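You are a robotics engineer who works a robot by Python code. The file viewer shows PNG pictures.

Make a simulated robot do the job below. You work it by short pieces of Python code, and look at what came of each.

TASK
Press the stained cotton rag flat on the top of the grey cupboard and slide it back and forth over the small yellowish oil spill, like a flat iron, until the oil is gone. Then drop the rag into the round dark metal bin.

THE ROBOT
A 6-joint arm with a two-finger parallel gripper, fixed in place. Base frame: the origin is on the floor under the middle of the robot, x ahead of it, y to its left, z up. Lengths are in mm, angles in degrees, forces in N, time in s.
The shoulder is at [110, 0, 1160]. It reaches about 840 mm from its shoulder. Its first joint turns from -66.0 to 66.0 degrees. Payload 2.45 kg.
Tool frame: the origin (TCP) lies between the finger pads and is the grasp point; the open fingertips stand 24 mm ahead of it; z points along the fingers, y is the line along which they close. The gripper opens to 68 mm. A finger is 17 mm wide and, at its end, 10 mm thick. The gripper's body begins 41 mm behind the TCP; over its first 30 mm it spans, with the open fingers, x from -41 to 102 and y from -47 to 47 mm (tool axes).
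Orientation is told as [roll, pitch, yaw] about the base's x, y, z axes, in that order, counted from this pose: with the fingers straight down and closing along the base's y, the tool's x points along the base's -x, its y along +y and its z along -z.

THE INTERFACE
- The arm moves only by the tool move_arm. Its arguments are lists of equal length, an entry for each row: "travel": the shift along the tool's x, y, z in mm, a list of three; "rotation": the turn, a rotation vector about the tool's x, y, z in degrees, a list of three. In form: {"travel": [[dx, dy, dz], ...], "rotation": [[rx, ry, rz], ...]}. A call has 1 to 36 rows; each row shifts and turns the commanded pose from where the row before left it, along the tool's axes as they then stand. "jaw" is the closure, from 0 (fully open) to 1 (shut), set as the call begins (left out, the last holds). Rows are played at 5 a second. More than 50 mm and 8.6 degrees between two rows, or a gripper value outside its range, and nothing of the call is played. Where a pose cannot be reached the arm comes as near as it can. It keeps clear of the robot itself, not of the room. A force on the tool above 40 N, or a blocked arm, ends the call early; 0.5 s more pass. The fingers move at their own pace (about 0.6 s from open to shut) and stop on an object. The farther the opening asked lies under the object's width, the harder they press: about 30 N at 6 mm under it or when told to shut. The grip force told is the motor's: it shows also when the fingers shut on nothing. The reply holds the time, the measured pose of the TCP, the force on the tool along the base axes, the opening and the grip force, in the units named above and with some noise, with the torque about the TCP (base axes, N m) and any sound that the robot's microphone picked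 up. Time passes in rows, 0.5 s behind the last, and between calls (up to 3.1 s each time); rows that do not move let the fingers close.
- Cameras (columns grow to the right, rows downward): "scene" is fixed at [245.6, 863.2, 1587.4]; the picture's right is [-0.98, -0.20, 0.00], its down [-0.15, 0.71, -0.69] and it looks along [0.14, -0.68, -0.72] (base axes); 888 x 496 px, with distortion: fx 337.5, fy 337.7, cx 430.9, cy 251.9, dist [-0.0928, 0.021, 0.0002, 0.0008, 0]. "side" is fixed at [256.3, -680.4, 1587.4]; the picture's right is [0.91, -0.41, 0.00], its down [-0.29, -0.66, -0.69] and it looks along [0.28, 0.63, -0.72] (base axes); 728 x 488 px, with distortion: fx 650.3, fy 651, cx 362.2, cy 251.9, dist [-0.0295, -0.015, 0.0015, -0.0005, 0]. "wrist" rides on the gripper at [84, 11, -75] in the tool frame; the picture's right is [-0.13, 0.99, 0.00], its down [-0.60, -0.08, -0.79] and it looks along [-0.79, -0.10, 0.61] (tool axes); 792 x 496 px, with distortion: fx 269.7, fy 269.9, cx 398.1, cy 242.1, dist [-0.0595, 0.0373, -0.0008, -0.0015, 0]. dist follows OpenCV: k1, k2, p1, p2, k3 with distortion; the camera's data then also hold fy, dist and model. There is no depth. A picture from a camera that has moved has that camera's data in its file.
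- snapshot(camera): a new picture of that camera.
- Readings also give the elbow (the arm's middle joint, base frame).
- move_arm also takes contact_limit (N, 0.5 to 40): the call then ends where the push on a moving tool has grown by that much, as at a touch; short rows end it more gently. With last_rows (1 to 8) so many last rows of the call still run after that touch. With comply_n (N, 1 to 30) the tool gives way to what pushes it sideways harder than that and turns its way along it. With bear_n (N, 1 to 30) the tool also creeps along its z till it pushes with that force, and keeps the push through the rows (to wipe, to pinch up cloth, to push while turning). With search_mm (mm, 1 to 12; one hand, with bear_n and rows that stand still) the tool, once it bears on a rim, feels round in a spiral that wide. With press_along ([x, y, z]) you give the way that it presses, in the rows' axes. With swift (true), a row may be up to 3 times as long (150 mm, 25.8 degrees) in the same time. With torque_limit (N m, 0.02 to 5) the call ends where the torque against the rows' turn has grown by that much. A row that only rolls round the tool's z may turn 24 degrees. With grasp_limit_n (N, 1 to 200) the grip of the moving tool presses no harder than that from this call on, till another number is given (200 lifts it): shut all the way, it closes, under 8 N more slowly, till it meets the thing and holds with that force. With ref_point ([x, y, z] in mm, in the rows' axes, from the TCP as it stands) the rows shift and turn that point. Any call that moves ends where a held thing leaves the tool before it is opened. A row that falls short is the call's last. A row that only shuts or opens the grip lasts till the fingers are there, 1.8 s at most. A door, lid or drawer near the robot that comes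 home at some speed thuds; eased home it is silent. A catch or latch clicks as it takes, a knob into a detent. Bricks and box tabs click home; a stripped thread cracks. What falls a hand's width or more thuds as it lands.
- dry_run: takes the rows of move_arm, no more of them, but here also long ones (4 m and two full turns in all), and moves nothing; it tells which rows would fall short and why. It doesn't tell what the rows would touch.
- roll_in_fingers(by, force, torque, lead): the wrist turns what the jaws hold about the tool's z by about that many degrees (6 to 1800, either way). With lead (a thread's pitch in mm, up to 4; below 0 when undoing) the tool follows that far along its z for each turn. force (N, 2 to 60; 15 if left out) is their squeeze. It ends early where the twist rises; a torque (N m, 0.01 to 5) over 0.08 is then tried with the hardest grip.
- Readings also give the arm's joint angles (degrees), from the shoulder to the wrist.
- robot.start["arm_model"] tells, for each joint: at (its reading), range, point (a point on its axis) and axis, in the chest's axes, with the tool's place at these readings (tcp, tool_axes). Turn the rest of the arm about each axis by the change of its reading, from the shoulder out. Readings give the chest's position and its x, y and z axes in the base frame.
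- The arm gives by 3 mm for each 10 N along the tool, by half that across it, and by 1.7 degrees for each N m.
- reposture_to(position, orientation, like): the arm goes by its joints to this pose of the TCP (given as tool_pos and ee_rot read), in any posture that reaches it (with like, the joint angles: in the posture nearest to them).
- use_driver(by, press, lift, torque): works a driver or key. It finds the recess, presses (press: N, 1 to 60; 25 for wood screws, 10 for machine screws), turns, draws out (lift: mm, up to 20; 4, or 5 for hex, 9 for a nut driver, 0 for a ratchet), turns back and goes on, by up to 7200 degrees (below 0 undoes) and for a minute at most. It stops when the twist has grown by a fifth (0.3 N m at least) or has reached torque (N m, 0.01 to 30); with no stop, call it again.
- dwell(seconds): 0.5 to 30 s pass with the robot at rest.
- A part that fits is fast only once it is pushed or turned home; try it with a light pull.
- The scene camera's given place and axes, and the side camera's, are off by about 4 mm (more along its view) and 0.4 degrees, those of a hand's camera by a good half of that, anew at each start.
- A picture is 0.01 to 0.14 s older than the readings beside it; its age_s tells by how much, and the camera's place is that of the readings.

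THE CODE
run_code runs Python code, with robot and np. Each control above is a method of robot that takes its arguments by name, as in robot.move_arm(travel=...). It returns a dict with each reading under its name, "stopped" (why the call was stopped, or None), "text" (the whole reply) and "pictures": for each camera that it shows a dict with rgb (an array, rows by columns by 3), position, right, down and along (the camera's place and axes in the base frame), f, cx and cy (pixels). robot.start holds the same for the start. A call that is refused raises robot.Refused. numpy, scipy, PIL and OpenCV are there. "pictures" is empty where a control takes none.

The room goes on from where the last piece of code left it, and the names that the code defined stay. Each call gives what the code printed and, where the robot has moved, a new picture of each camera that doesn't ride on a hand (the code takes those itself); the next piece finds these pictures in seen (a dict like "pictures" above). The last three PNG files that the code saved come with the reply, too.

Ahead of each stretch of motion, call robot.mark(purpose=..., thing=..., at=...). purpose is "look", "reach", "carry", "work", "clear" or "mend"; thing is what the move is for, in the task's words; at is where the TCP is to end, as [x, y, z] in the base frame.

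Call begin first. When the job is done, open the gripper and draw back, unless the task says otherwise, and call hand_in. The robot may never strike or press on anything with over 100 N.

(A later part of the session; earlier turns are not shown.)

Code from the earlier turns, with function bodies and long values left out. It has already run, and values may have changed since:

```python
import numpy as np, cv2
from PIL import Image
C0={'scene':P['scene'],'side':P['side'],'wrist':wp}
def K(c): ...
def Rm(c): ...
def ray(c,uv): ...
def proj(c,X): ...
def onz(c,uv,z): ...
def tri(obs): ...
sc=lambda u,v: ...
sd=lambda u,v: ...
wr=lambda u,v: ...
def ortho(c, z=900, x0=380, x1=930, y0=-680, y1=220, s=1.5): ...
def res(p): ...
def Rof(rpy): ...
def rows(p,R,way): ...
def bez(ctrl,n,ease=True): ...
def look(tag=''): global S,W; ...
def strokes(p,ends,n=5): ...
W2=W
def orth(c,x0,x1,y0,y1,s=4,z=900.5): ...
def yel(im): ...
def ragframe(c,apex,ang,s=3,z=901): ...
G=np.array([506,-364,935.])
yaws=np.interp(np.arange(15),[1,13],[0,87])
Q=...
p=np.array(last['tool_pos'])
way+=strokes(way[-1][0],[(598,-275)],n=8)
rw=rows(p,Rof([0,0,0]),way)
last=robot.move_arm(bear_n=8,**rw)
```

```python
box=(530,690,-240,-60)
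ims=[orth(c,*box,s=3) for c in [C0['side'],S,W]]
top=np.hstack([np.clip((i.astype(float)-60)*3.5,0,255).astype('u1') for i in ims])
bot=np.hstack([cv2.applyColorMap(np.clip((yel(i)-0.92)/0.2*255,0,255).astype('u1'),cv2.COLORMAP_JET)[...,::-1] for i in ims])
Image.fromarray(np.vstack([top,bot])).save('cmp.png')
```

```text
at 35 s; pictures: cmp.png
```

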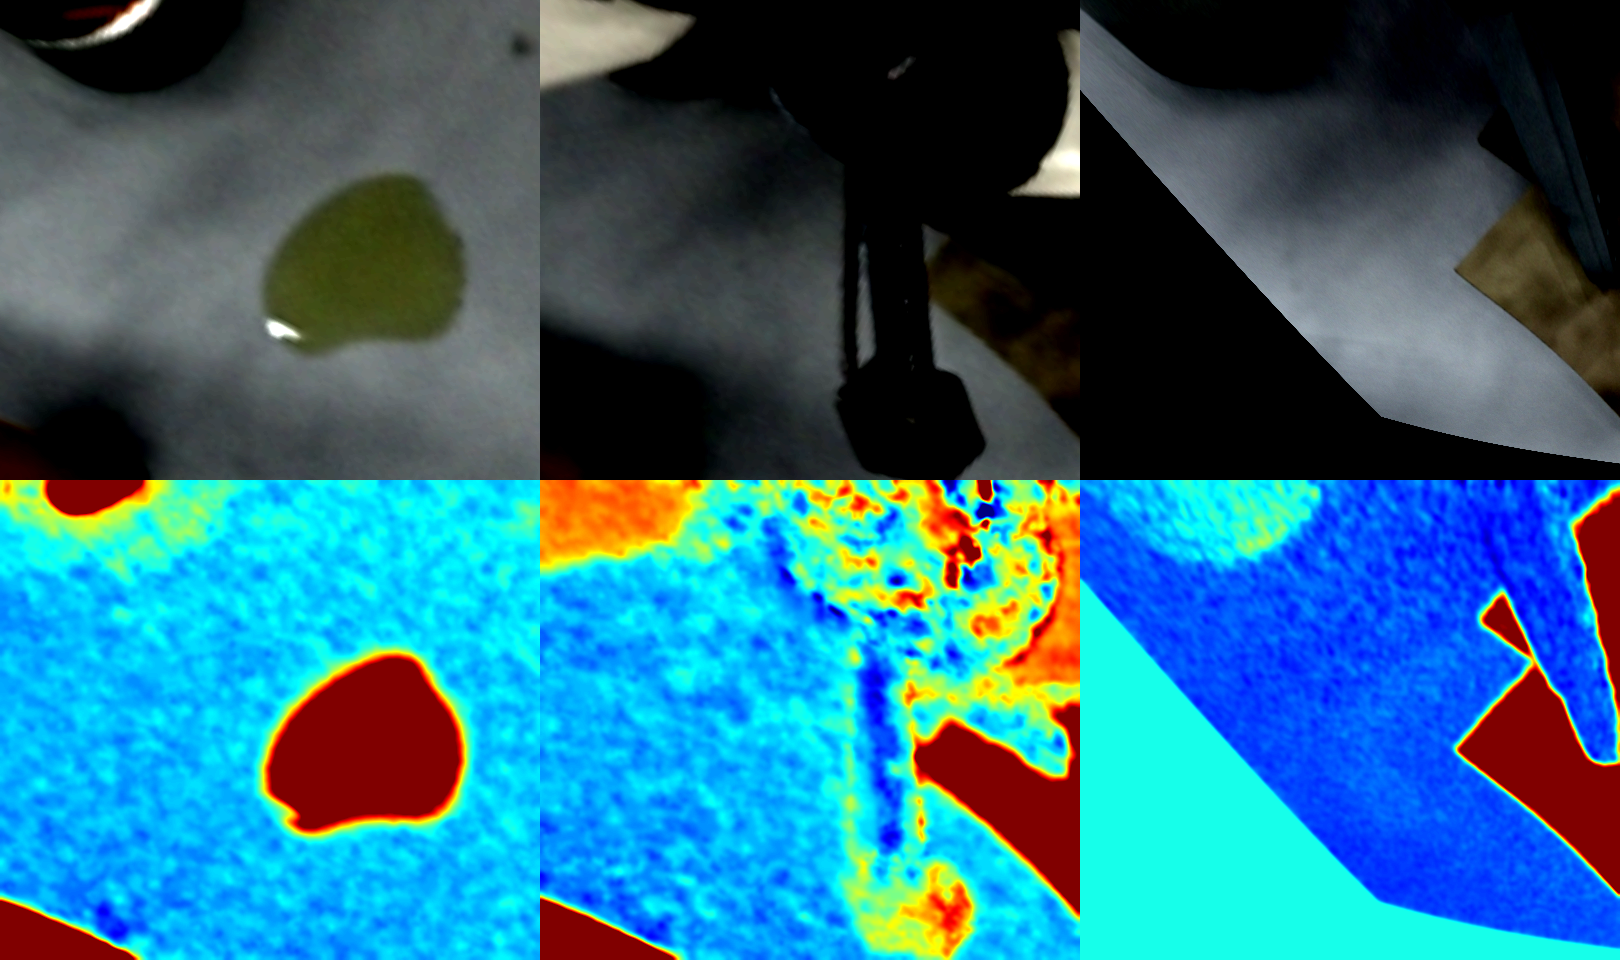

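```python
def avg(cam,n=8):
    cs=[robot.snapshot(camera=cam)['pictures'][cam] for _ in range(n)]
    c=dict(cs[0]);c['rgb']=np.mean([x['rgb'].astype('f4') for x in cs],0).astype('f4');return c
Wa=avg('wrist');Sa=avg('side')
def yel2(im,s=5):
    f=cv2.GaussianBlur(im.astype('f4'),(0,0),s)+1
    return ((f[...,0]+f[...,1])/2/f[...,2])
ims=[orth(c,*box,s=3) for c in [W2,Wa,Sa]]
bot=np.hstack([cv2.applyColorMap(np.clip((yel2(i)-lo)/0.04*255,0,255).astype('u1'),cv2.COLORMAP_JET)[...,::-1] for i,lo in zip(ims,[.94,.94,.96])])
top=np.hstack([np.clip((i.astype(float)-60)*4,0,255).astype('u1') for i in ims])
Image.fromarray(np.vstack([top,bot])).save('cmp.png')
y=yel2(ims[1]);print(np.round(y[90:400:30,150:400:30]*1000))
```

```text
[[ 968.  962.  962.  961.  962.  960.  956.  960.  958.]
 [ 961.  961.  962.  962.  961.  957.  961.  959.  960.]
 [ 961.  960.  959.  958.  960.  959.  960.  961.  960.]
 [ 960.  958.  956.  958.  960.  959.  962.  966.  962.]
 [ 958.  956.  957.  958.  960.  964.  963.  962.  963.]
 [ 956.  957.  959.  961.  965.  966.  961.  961.  977.]
 [ 965.  957.  959.  960.  962.  963.  961.  961. 1132.]
 [1000.  960.  958.  956.  964.  966.  960.  959.  961.]
 [1000. 1000.  961.  957.  958.  963.  965.  963.  960.]
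 [1000. 1000. 1000.  957.  955.  957.  957.  960.  961.]
 [1000. 1000. 1000. 1000.  956.  955.  956.  957.  959.]]
at 35 s; pictures: cmp.png
```

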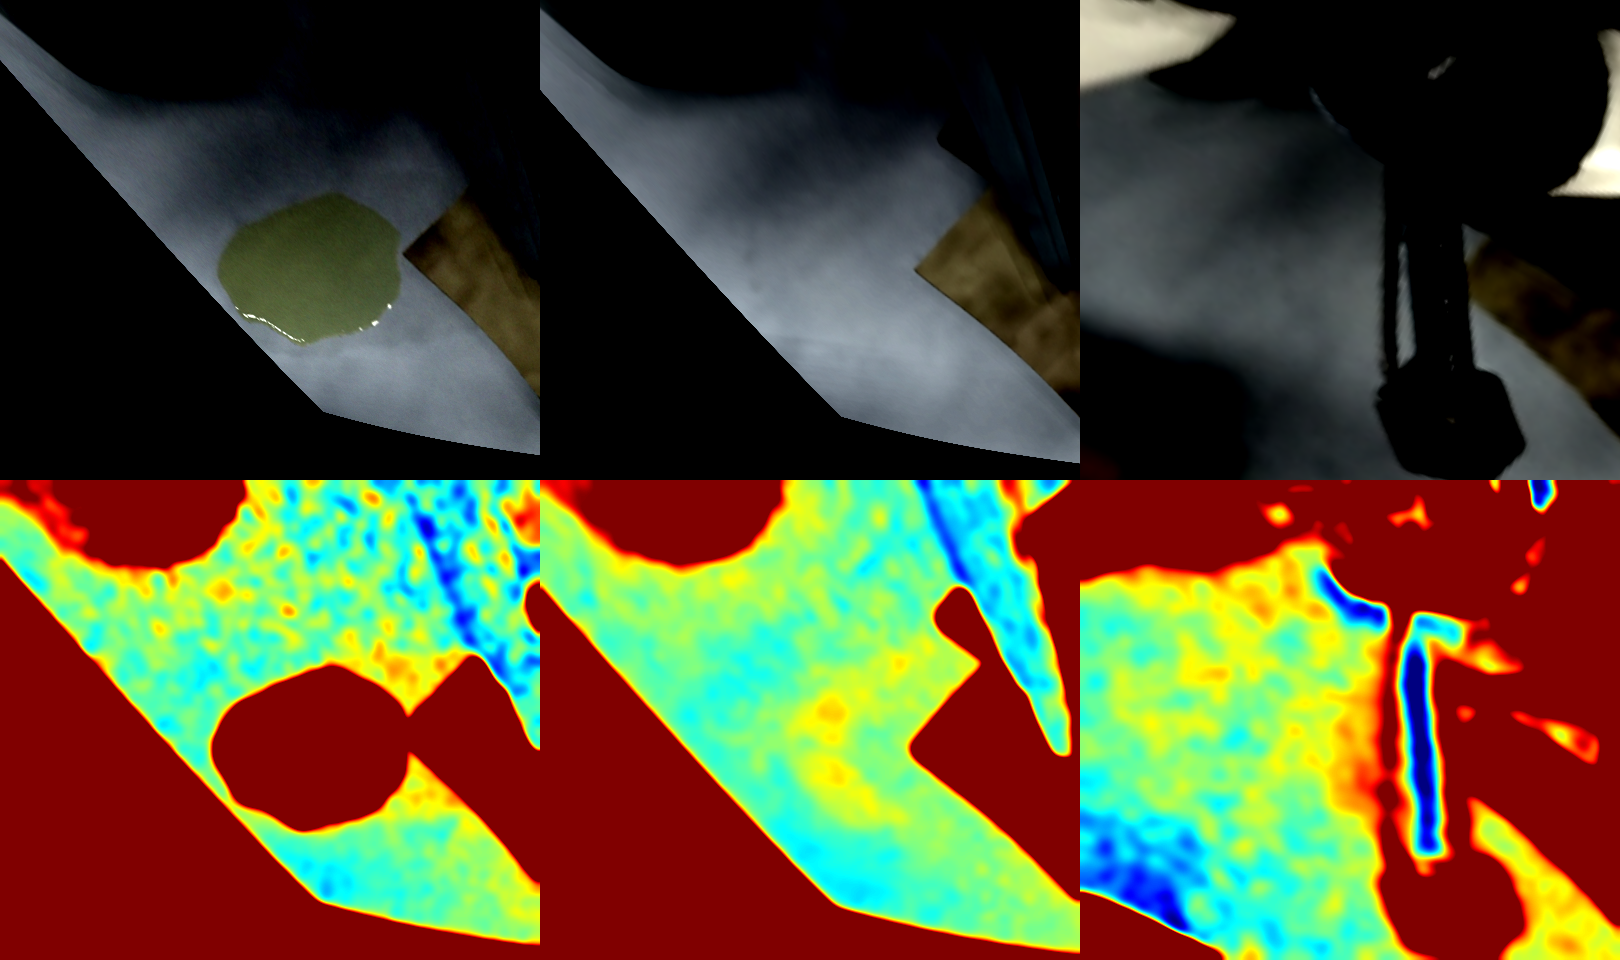

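```python
Wa0=Wa
p=np.array(last['tool_pos'])
robot.mark(purpose='work',thing='oil spill, with the rag',at=[596,-300,925])
way=strokes(p,[(582,-180),(590,-245),(596,-184),(624,-240),(612,-194)],n=5)
way+=strokes(way[-1][0],[(596,-300)],n=7)
rw=rows(p,Rof([0,0,0]),way)
last=robot.move_arm(bear_n=10,**rw)
print(last['text'])
look()
Wa=avg('wrist')
ims=[orth(c,*box,s=3) for c in [Wa0,Wa]]
bot=np.hstack([cv2.applyColorMap(np.clip((yel2(i)-lo)/0.04*255,0,255).astype('u1'),cv2.COLORMAP_JET)[...,::-1] for i,lo in zip(ims,[.94,.94,.96])])
top=np.hstack([np.clip((i.astype(float)-60)*4,0,255).astype('u1') for i in ims])
Image.fromarray(np.vstack([top,bot])).save('cmp.png')
```

```text
t: 42.1
tool_pos: [595.9, -301.1, 926.0]
ee_rot: [0.0, -0.4, 0.0]
wrist_force: [0.5, 2.9, 10.5]
moment: [0.05, 0.01, -0.01]
width: 67.9
finger_force: 0.2
joint angles: [31.8, 59.3, 0.0, 69.9, 0.3, 50.5, -32.0]
elbow: [354.1, -152.5, 1297.2]
joints allow a turn about the tool's z of: [200.0, -140.0]
chest position: [110.1, -0.1, 1160.1]
chest axes: [[1.0, 0.0, 0.0001], [0.0, 1.0, -0.0001], [-0.0001, 0.0001, 1.0]]
at 42 s; pictures: scene, side, o_side.png, o_wrist.png, cmp.png
```

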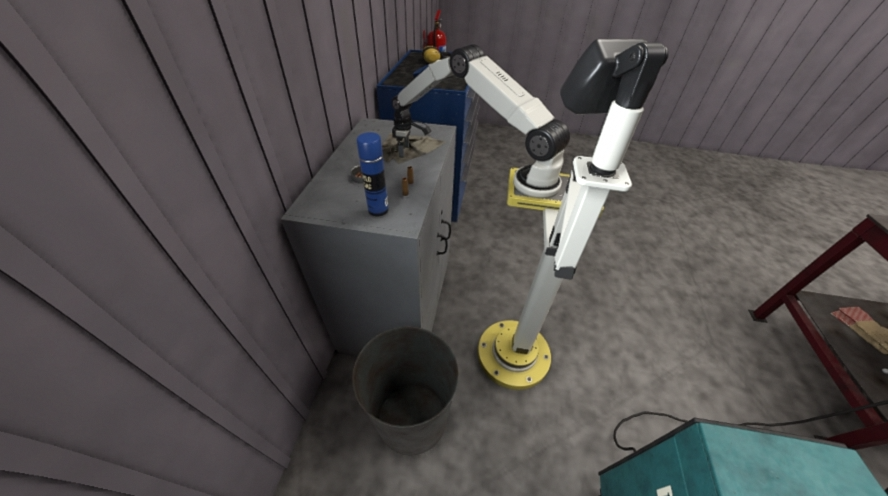

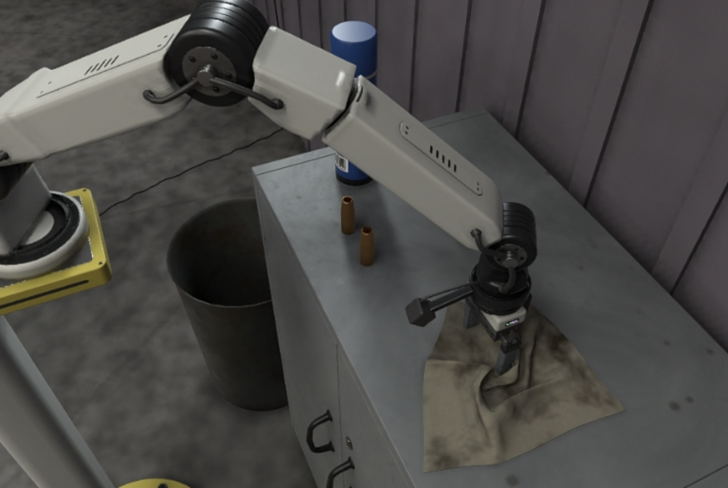

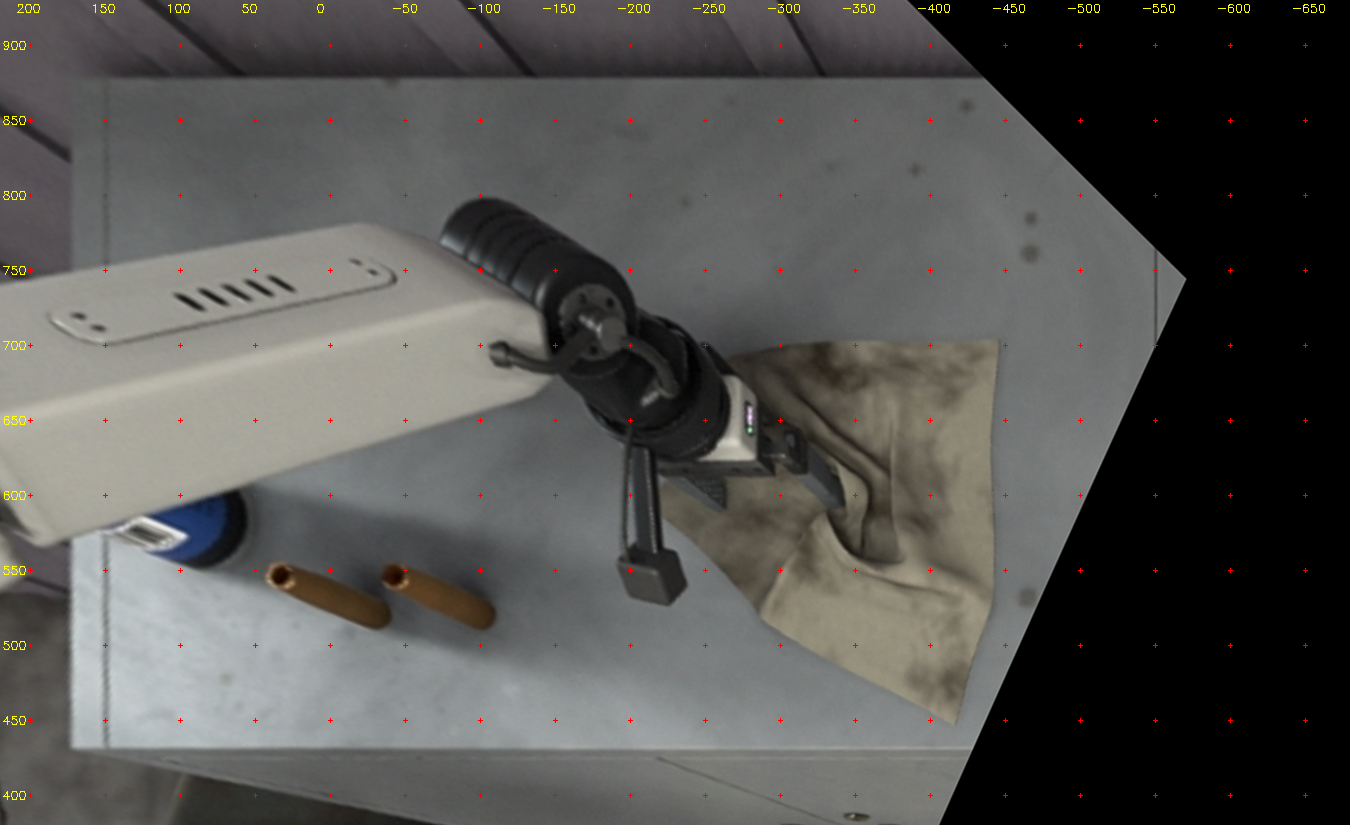

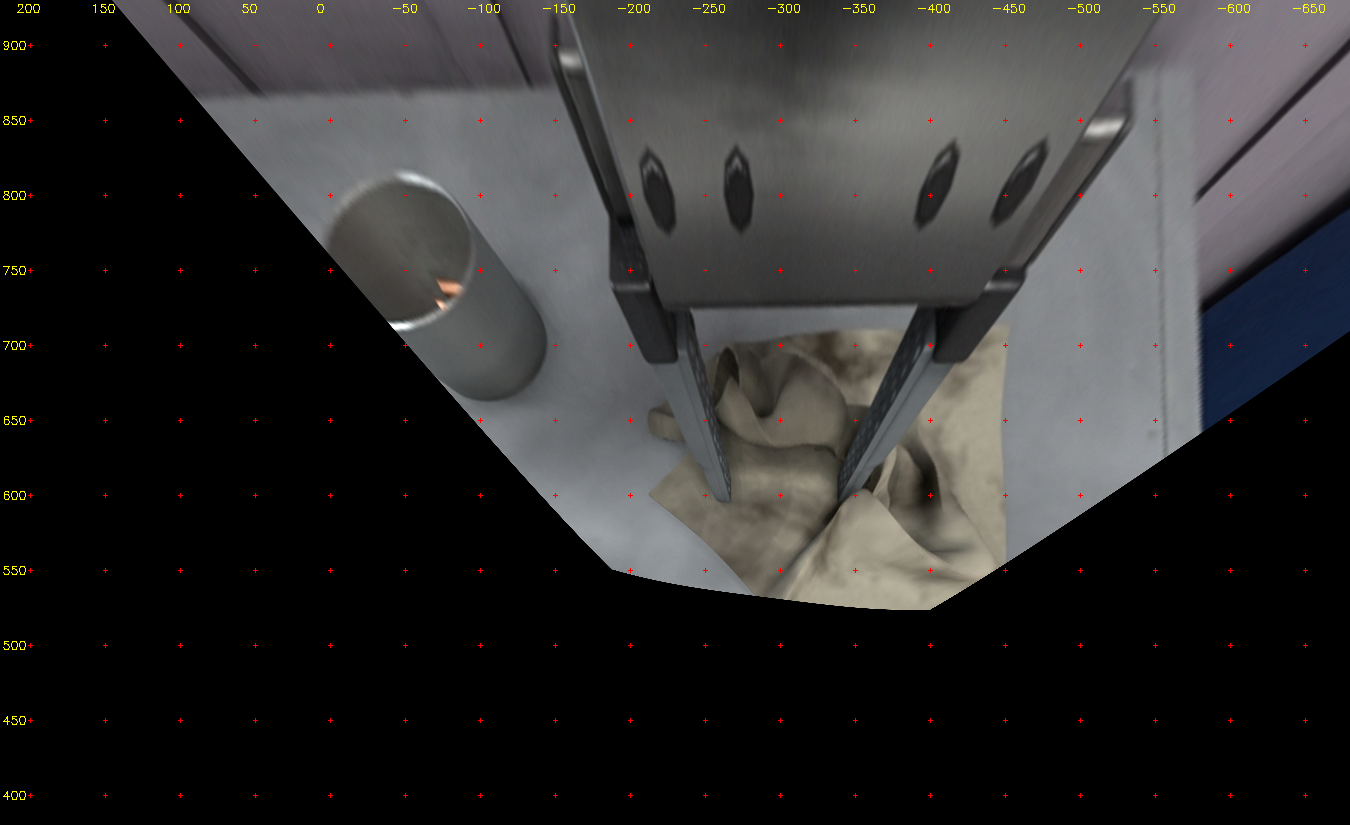

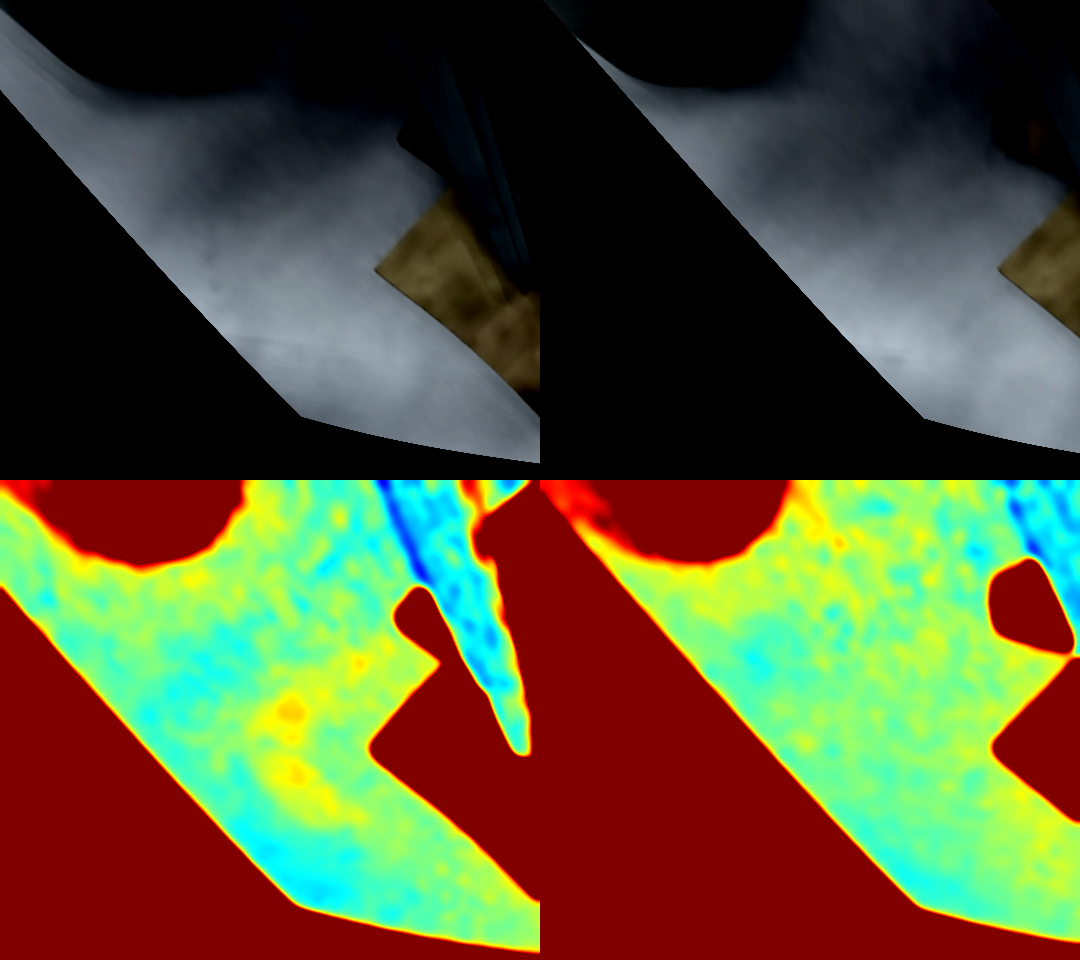

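```python
robot.mark(purpose='reach',thing='stained cotton rag',at=[596,-301,925])
last=robot.move_arm(travel=[[0,0,0]]*4,rotation=[[0,0,0]]*4,jaw=1,bear_n=5)
print(last['text'])
Wp=robot.snapshot(camera='wrist')['pictures']['wrist']
Image.fromarray(Wp['rgb']).resize((792*2,496*2),Image.LANCZOS).save('wrist.png')
p=np.array(last['tool_pos'])
Q,f=bez([p,p+[0,-15,130],[560,-325,1200],[490,-305,1245]],14)
rwl=rows(p,Rof([0,0,0]),[(q,[0,0,0]) for q in Q])
print(robot.dry_run(**rwl)['text'])
```

```text
t: 47.9
tool_pos: [595.9, -301.2, 925.6]
ee_rot: [-0.1, -0.2, 0.0]
wrist_force: [0.6, 0.3, 4.1]
mean force: [0.6, 0.23, 5.24]
moment: [0.02, -0.02, 0.03]
width: 3.5
finger_force: 14.0
joint angles: [31.9, 59.2, 0.0, 70.0, 0.1, 50.4, -31.9]
elbow: [354.1, -152.5, 1297.2]
joints allow a turn about the tool's z of: [200.0, -140.0]
chest position: [110.2, -0.1, 1160.1]
chest axes: [[1.0, 0.0, 0.0], [0.0, 1.0, -0.0001], [0.0, 0.0001, 1.0]]
every row is in reach
at 48 s; pictures: scene, side, wrist.png
```

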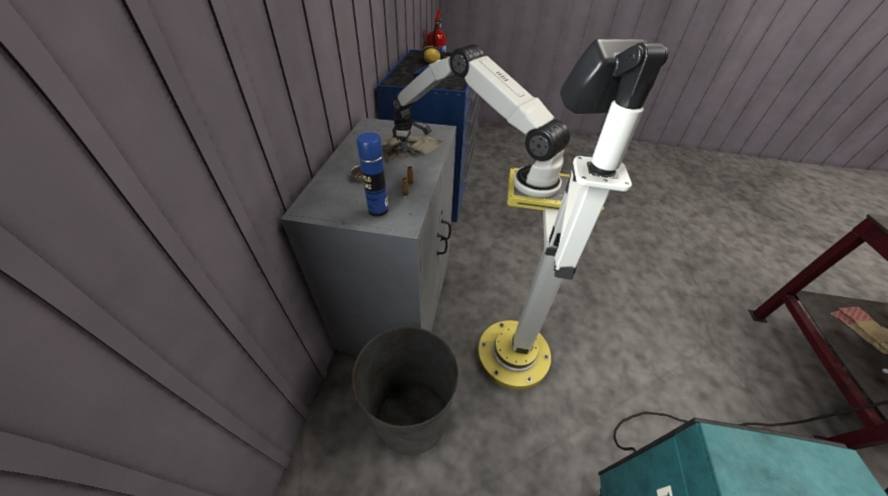

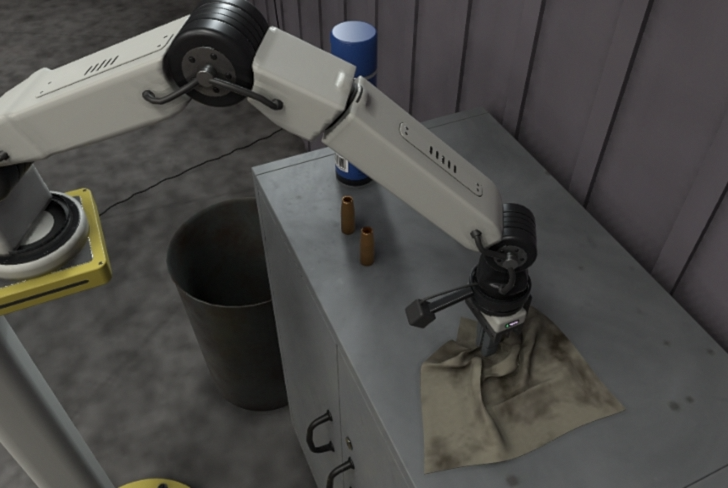

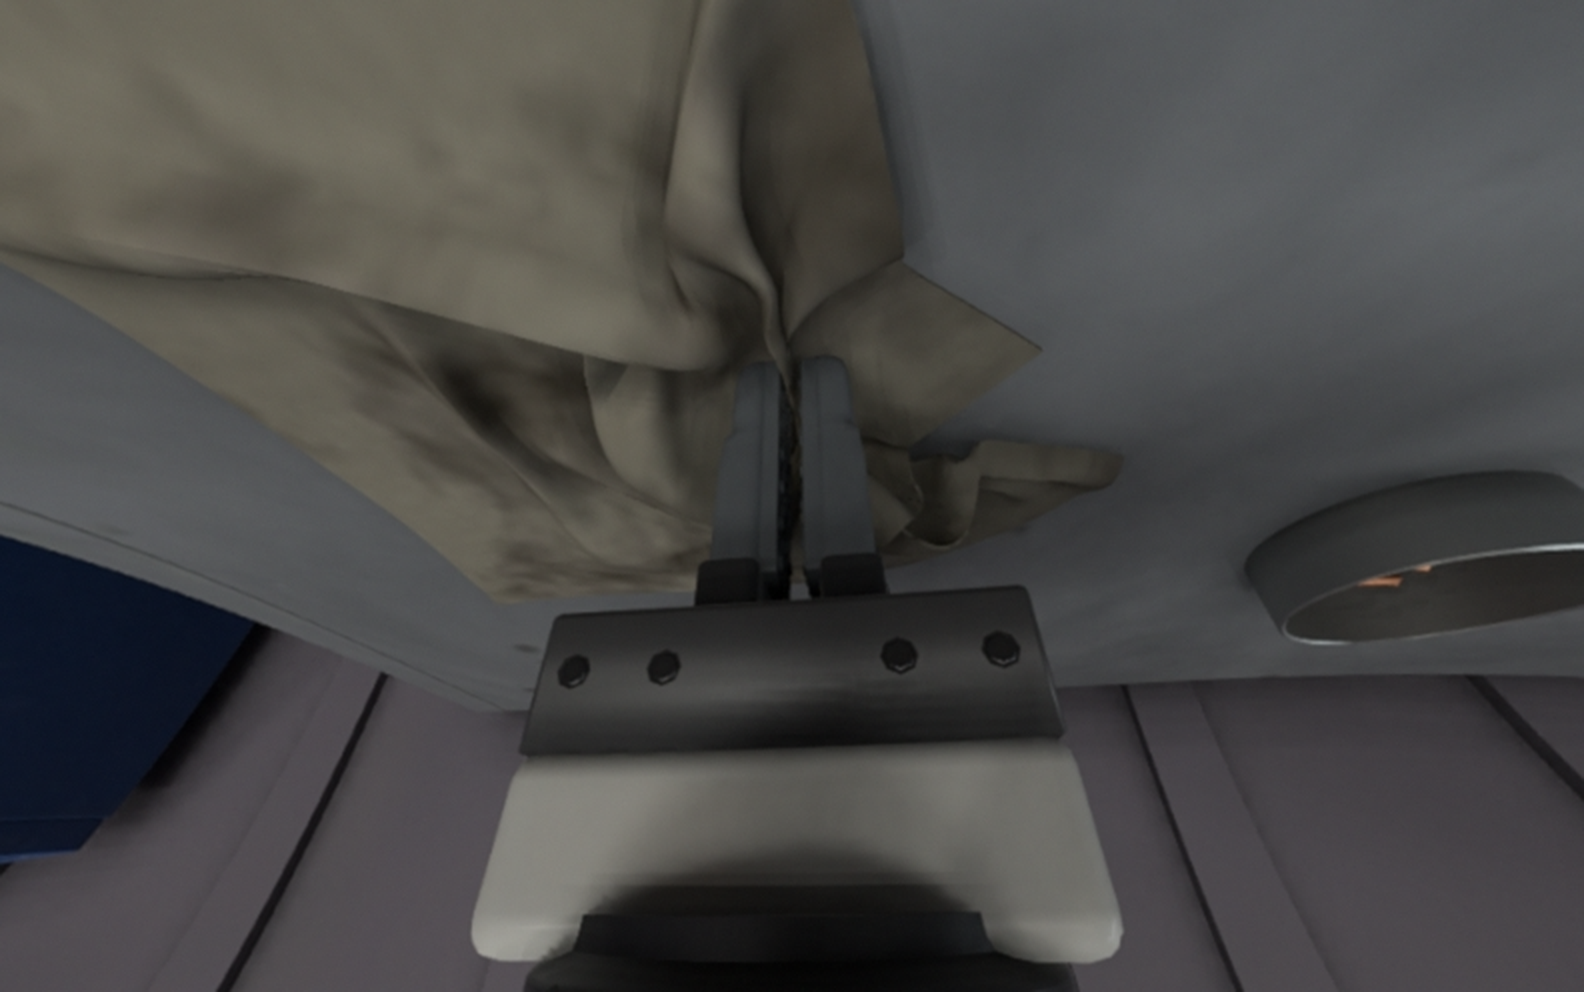

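```python
robot.mark(purpose='carry',thing='stained cotton rag',at=[490,-305,1245])
last=robot.move_arm(jaw=1,**rwl)
print(last['text'])
look()
```

```text
t: 51.2
tool_pos: [488.9, -306.2, 1242.7]
ee_rot: [-0.1, -0.1, 0.0]
wrist_force: [0.2, 0.1, -0.5]
moment: [-0.04, 0.01, 0.03]
width: 2.9
finger_force: 13.8
joint angles: [39.0, 21.6, 0.0, 77.2, 0.0, 81.0, -38.9]
elbow: [219.6, -91.3, 1441.2]
joints allow a turn about the tool's z of: [210.0, -130.0]
chest position: [110.2, -0.2, 1160.1]
chest axes: [[1.0, 0.0, 0.0], [0.0, 1.0, 0.0], [0.0, 0.0, 1.0]]
at 51 s; pictures: scene, side, wrist.png, o_side.png, o_wrist.png
```

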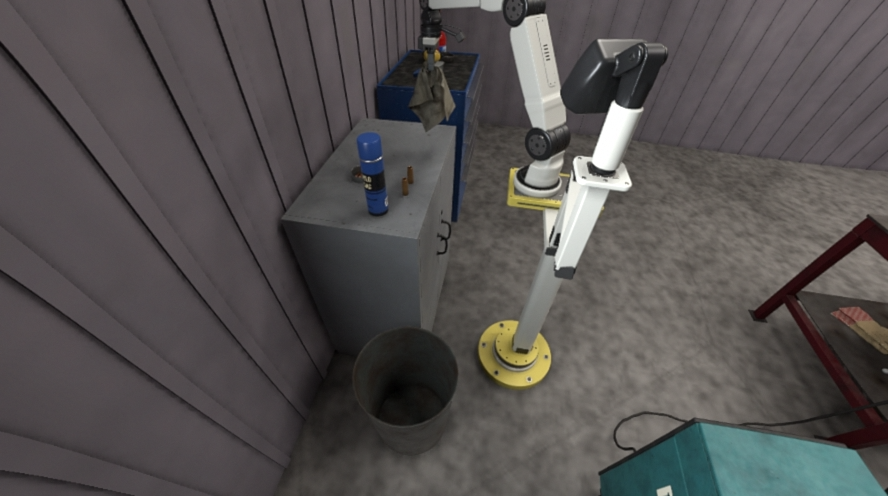

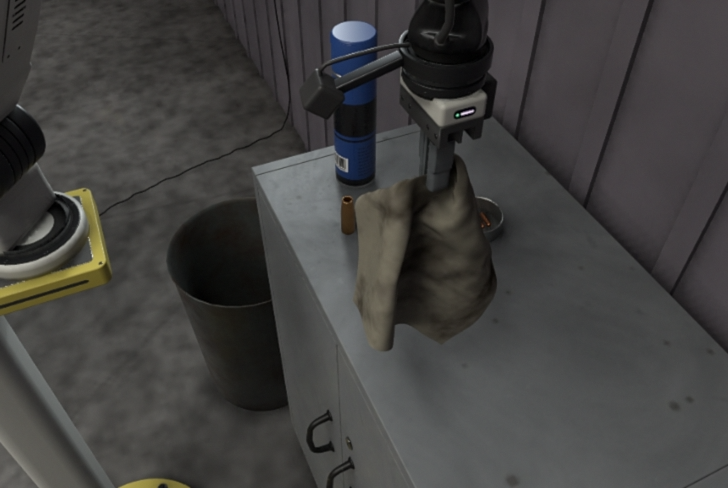

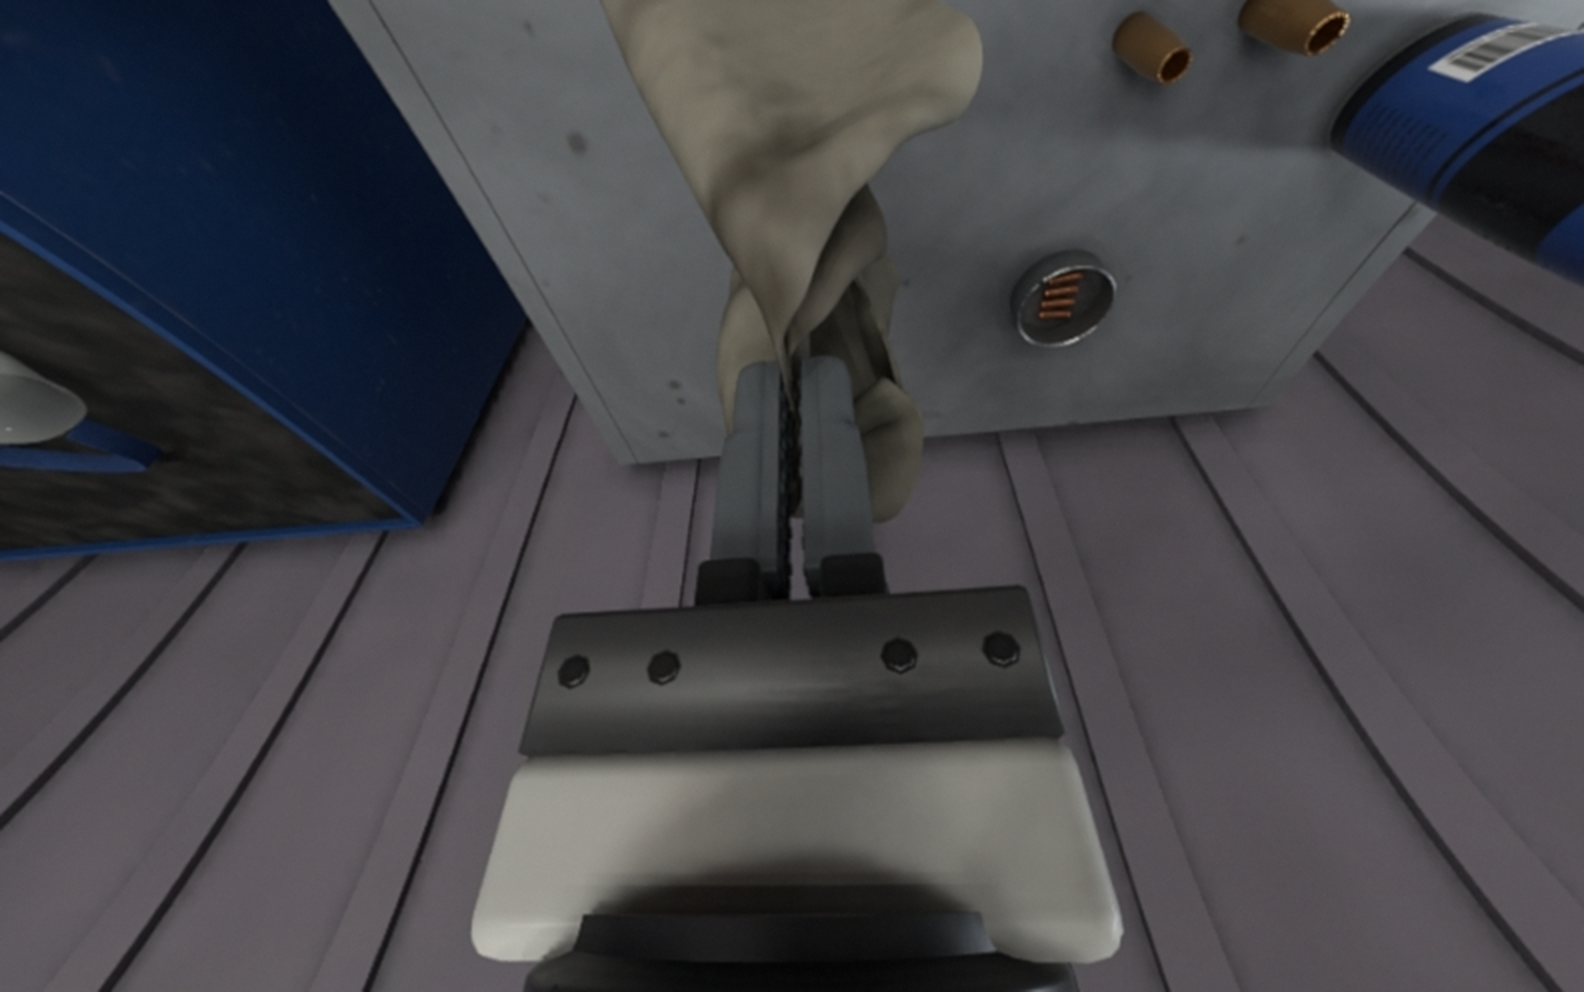

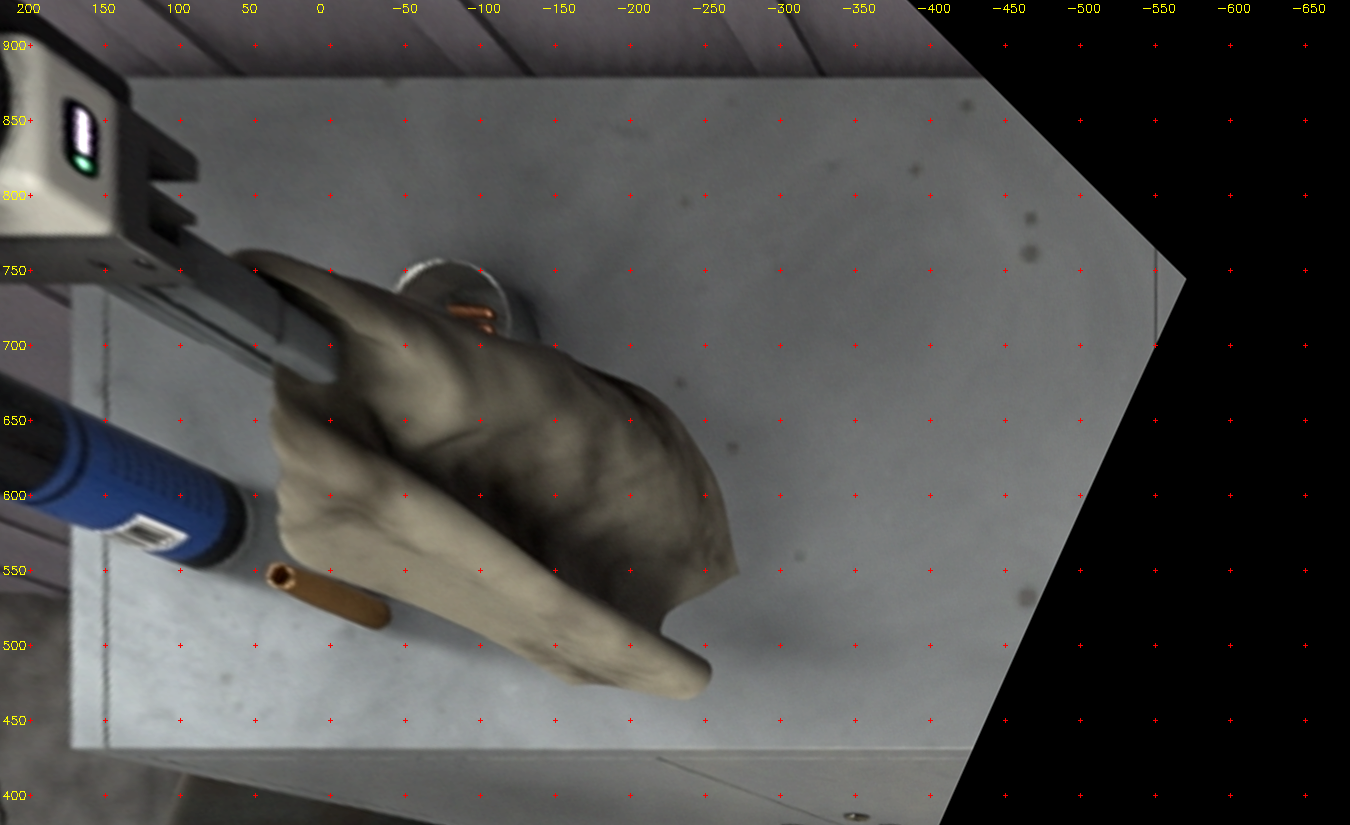

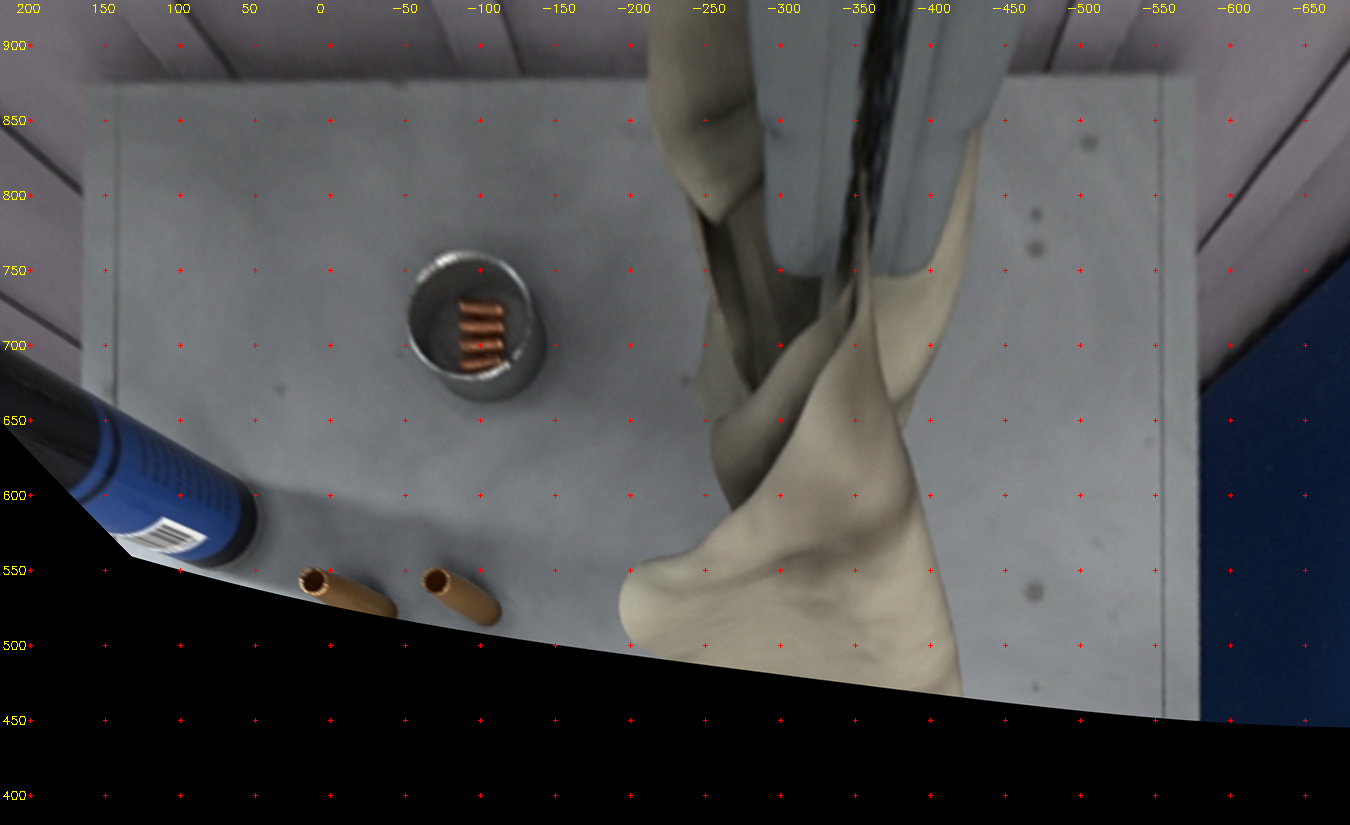

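```python
Sa=avg('side');Sc=robot.snapshot(camera='scene')['pictures']['scene']
b2=(480,830,-500,-150)
im=orth(Sa,*b2,s=2.4)
Image.fromarray(np.hstack([np.clip((im-50)*4,0,255).astype('u1'),cv2.applyColorMap(np.clip((yel2(im,2)-.95)/0.12*255,0,255).astype('u1'),cv2.COLORMAP_JET)[...,::-1]])).save('cmp.png')
for q in [(632,-268),(560,-313),(675,-233),(532,-465),(762,-467),(785,-467),(600,-330)]:
    i=orth(Sa,q[0]-2,q[0]+2,q[1]-2,q[1]+2,s=2).mean((0,1));print(q,i,round(float((i[0]+i[1])/2/i[2]),3))
print('rag tip',tri([(Sa,(444,343)),(Sc,(427,131))]),tri([(Sa,(383,350)),(Sc,(446,119))]))
p=np.array(last['tool_pos'])
E=np.array([425,400,700.])
Q1,_=bez([p,[380,-230,1275],[350,60,1280],[370,330,1290],[425,405,1120],E],30)
yaws=np.zeros(30)
rwc=rows(p,Rof([0,0,0]),[(q,[0,0,a]) for q,a in zip(Q1,yaws)])
print(np.c_[Q1,np.linalg.norm(rwc['travel'],axis=1)])
print(robot.dry_run(**rwc)['text'])
```

```text
(632, -268) [51.3 51.6 50.6] 1.018
(560, -313) [70.4 71.6 71.1] 0.999
(675, -233) [51.4 52.1 51.2] 1.01
(532, -465) [69.5 67.8 65.8] 1.043
(762, -467) [57.9 57.2 55.4] 1.039
(785, -467) [58.  58.1 56.4] 1.031
(600, -330) [77.5 78.8 79. ] 0.989
rag tip (array([ 510.1, -326.7,  989.8]), [3.4, 3.4]) (array([ 434.3, -336.3, 1038. ]), [2.3, 2.3])
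[[ 482.3 -301.2 1244.6    8.5]
 [ 464.8 -283.6 1249.8   25.4]
 [ 441.9 -248.7 1256.4   42.3]
 [ 424.7 -210.3 1261.2   42.3]
 [ 411.5 -170.3 1264.5   42.3]
 [ 401.2 -129.2 1266.6   42.3]
 [ 393.3  -87.7 1267.5   42.3]
 [ 387.3  -45.7 1267.    42.3]
 [ 383.    -3.7 1264.9   42.3]
 [ 380.2   38.4 1261.1   42.3]
 [ 378.7   80.3 1255.1   42.3]
 [ 378.6  121.7 1246.5   42.3]
 [ 379.7  162.4 1234.7   42.3]
 [ 382.   201.6 1219.1   42.3]
 [ 385.4  238.7 1199.    42.3]
 [ 389.7  272.6 1174.    42.3]
 [ 394.5  302.4 1144.4   42.3]
 [ 399.4  327.4 1110.6   42.3]
 [ 404.3  347.5 1073.7   42.3]
 [ 408.8  363.3 1034.7   42.3]
 [ 412.7  375.3  994.2   42.3]
 [ 416.1  384.2  953.    42.3]
 [ 418.9  390.6  911.2   42.3]
 [ 421.2  395.   869.2   42.3]
 [ 422.9  397.9  827.    42.3]
 [ 424.1  399.5  784.7   42.3]
 [ 424.7  400.1  747.6   37.1]
 [ 424.9  400.2  721.2   26.5]
 [ 425.   400.1  705.3   15.9]
 [ 425.   400.   700.     5.3]]
every row is in reach
at 54 s; pictures: scene, side, cmp.png
```

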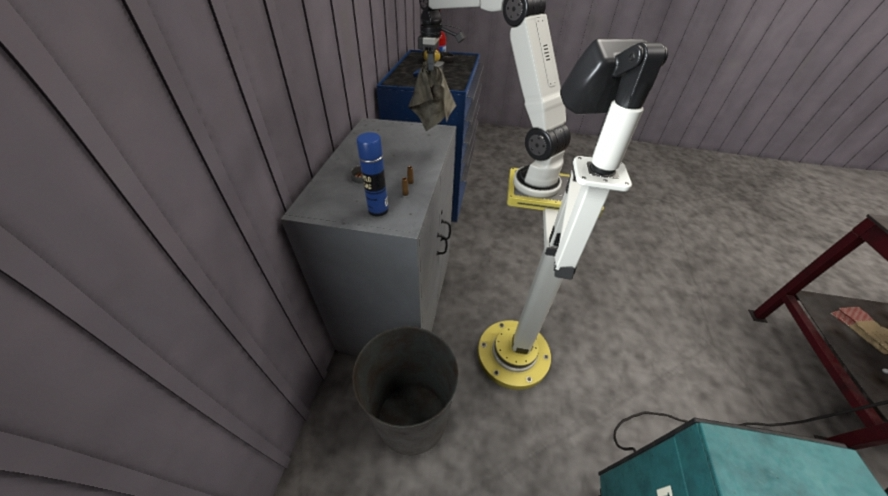

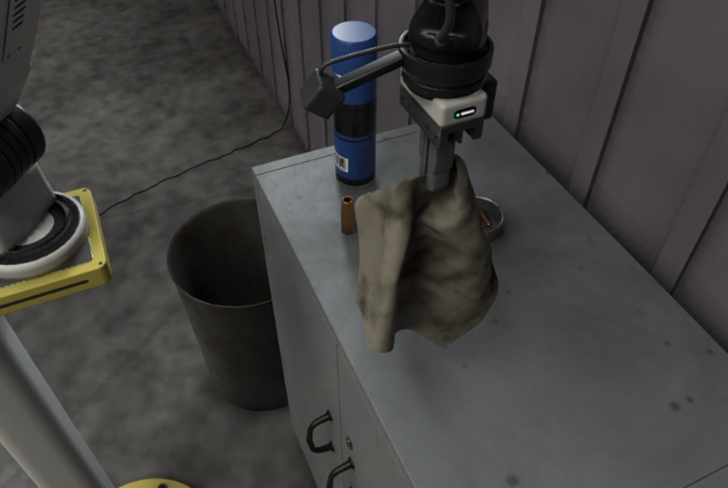

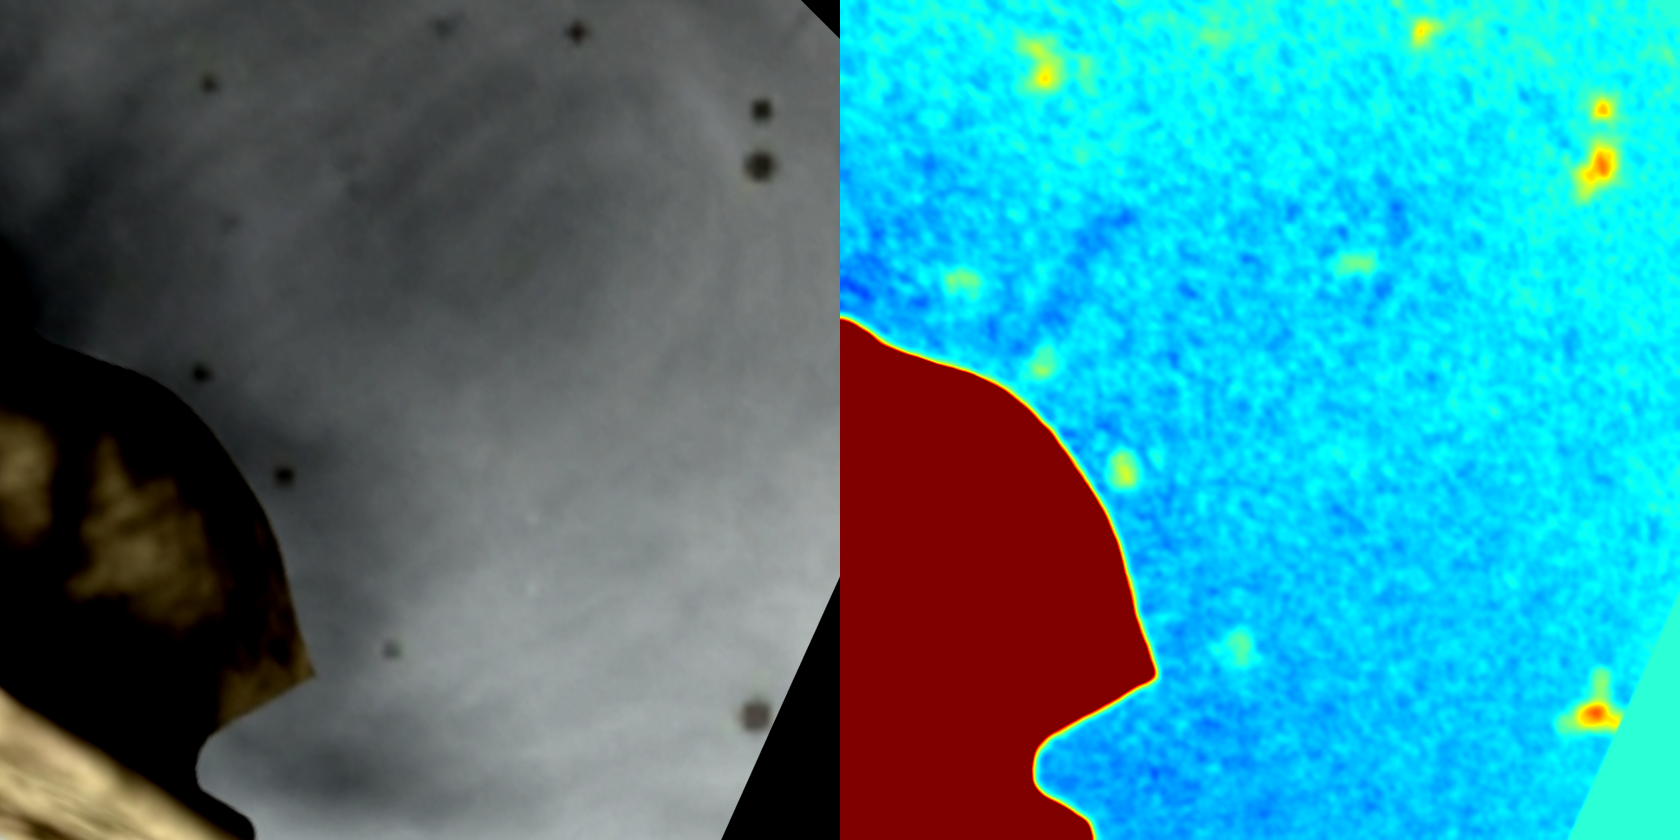

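```python
E=np.array([430,400,665.])
Q1,_=bez([p,[380,-230,1270],[350,60,1275],[370,330,1290],[430,405,1120],E],32)
rwc=rows(p,Rof([0,0,0]),[(q,[0,0,0]) for q in Q1])
d=robot.dry_run(**rwc)['text'];print(d)
if 'every row is in reach' in d:
    robot.mark(purpose='carry',thing='stained cotton rag, to the round dark metal bin',at=[430,400,665])
    last=robot.move_arm(**rwc)
    print(last['text'])
look()
Sc=robot.snapshot(camera='scene')['pictures']['scene']
Image.fromarray(Sc['rgb'][80:480,250:580]).resize((330*3,400*3),Image.LANCZOS).save('scene.png')
Image.fromarray(np.clip(W['rgb']*1.5,0,255).astype('u1')).resize((792*2,496*2),Image.LANCZOS).save('wrist.png')
```

```text
every row is in reach
t: 60.6
tool_pos: [430.5, 402.4, 665.5]
ee_rot: [0.1, -0.1, 0.0]
wrist_force: [-0.3, -0.1, -0.3]
moment: [0.0, 0.0, -0.02]
width: 2.9
finger_force: 14.1
joint angles: [-51.4, 91.5, 0.0, 58.1, -0.1, 30.3, 51.5]
elbow: [305.4, 249.5, 1125.4]
joints allow a turn about the tool's z of: [120.0, -220.0]
chest position: [110.2, -0.2, 1160.1]
chest axes: [[1.0, 0.0, 0.0], [0.0, 1.0, 0.0], [0.0, 0.0, 1.0]]
at 63 s; pictures: scene, side, o_wrist.png, scene.png, wrist.png
```

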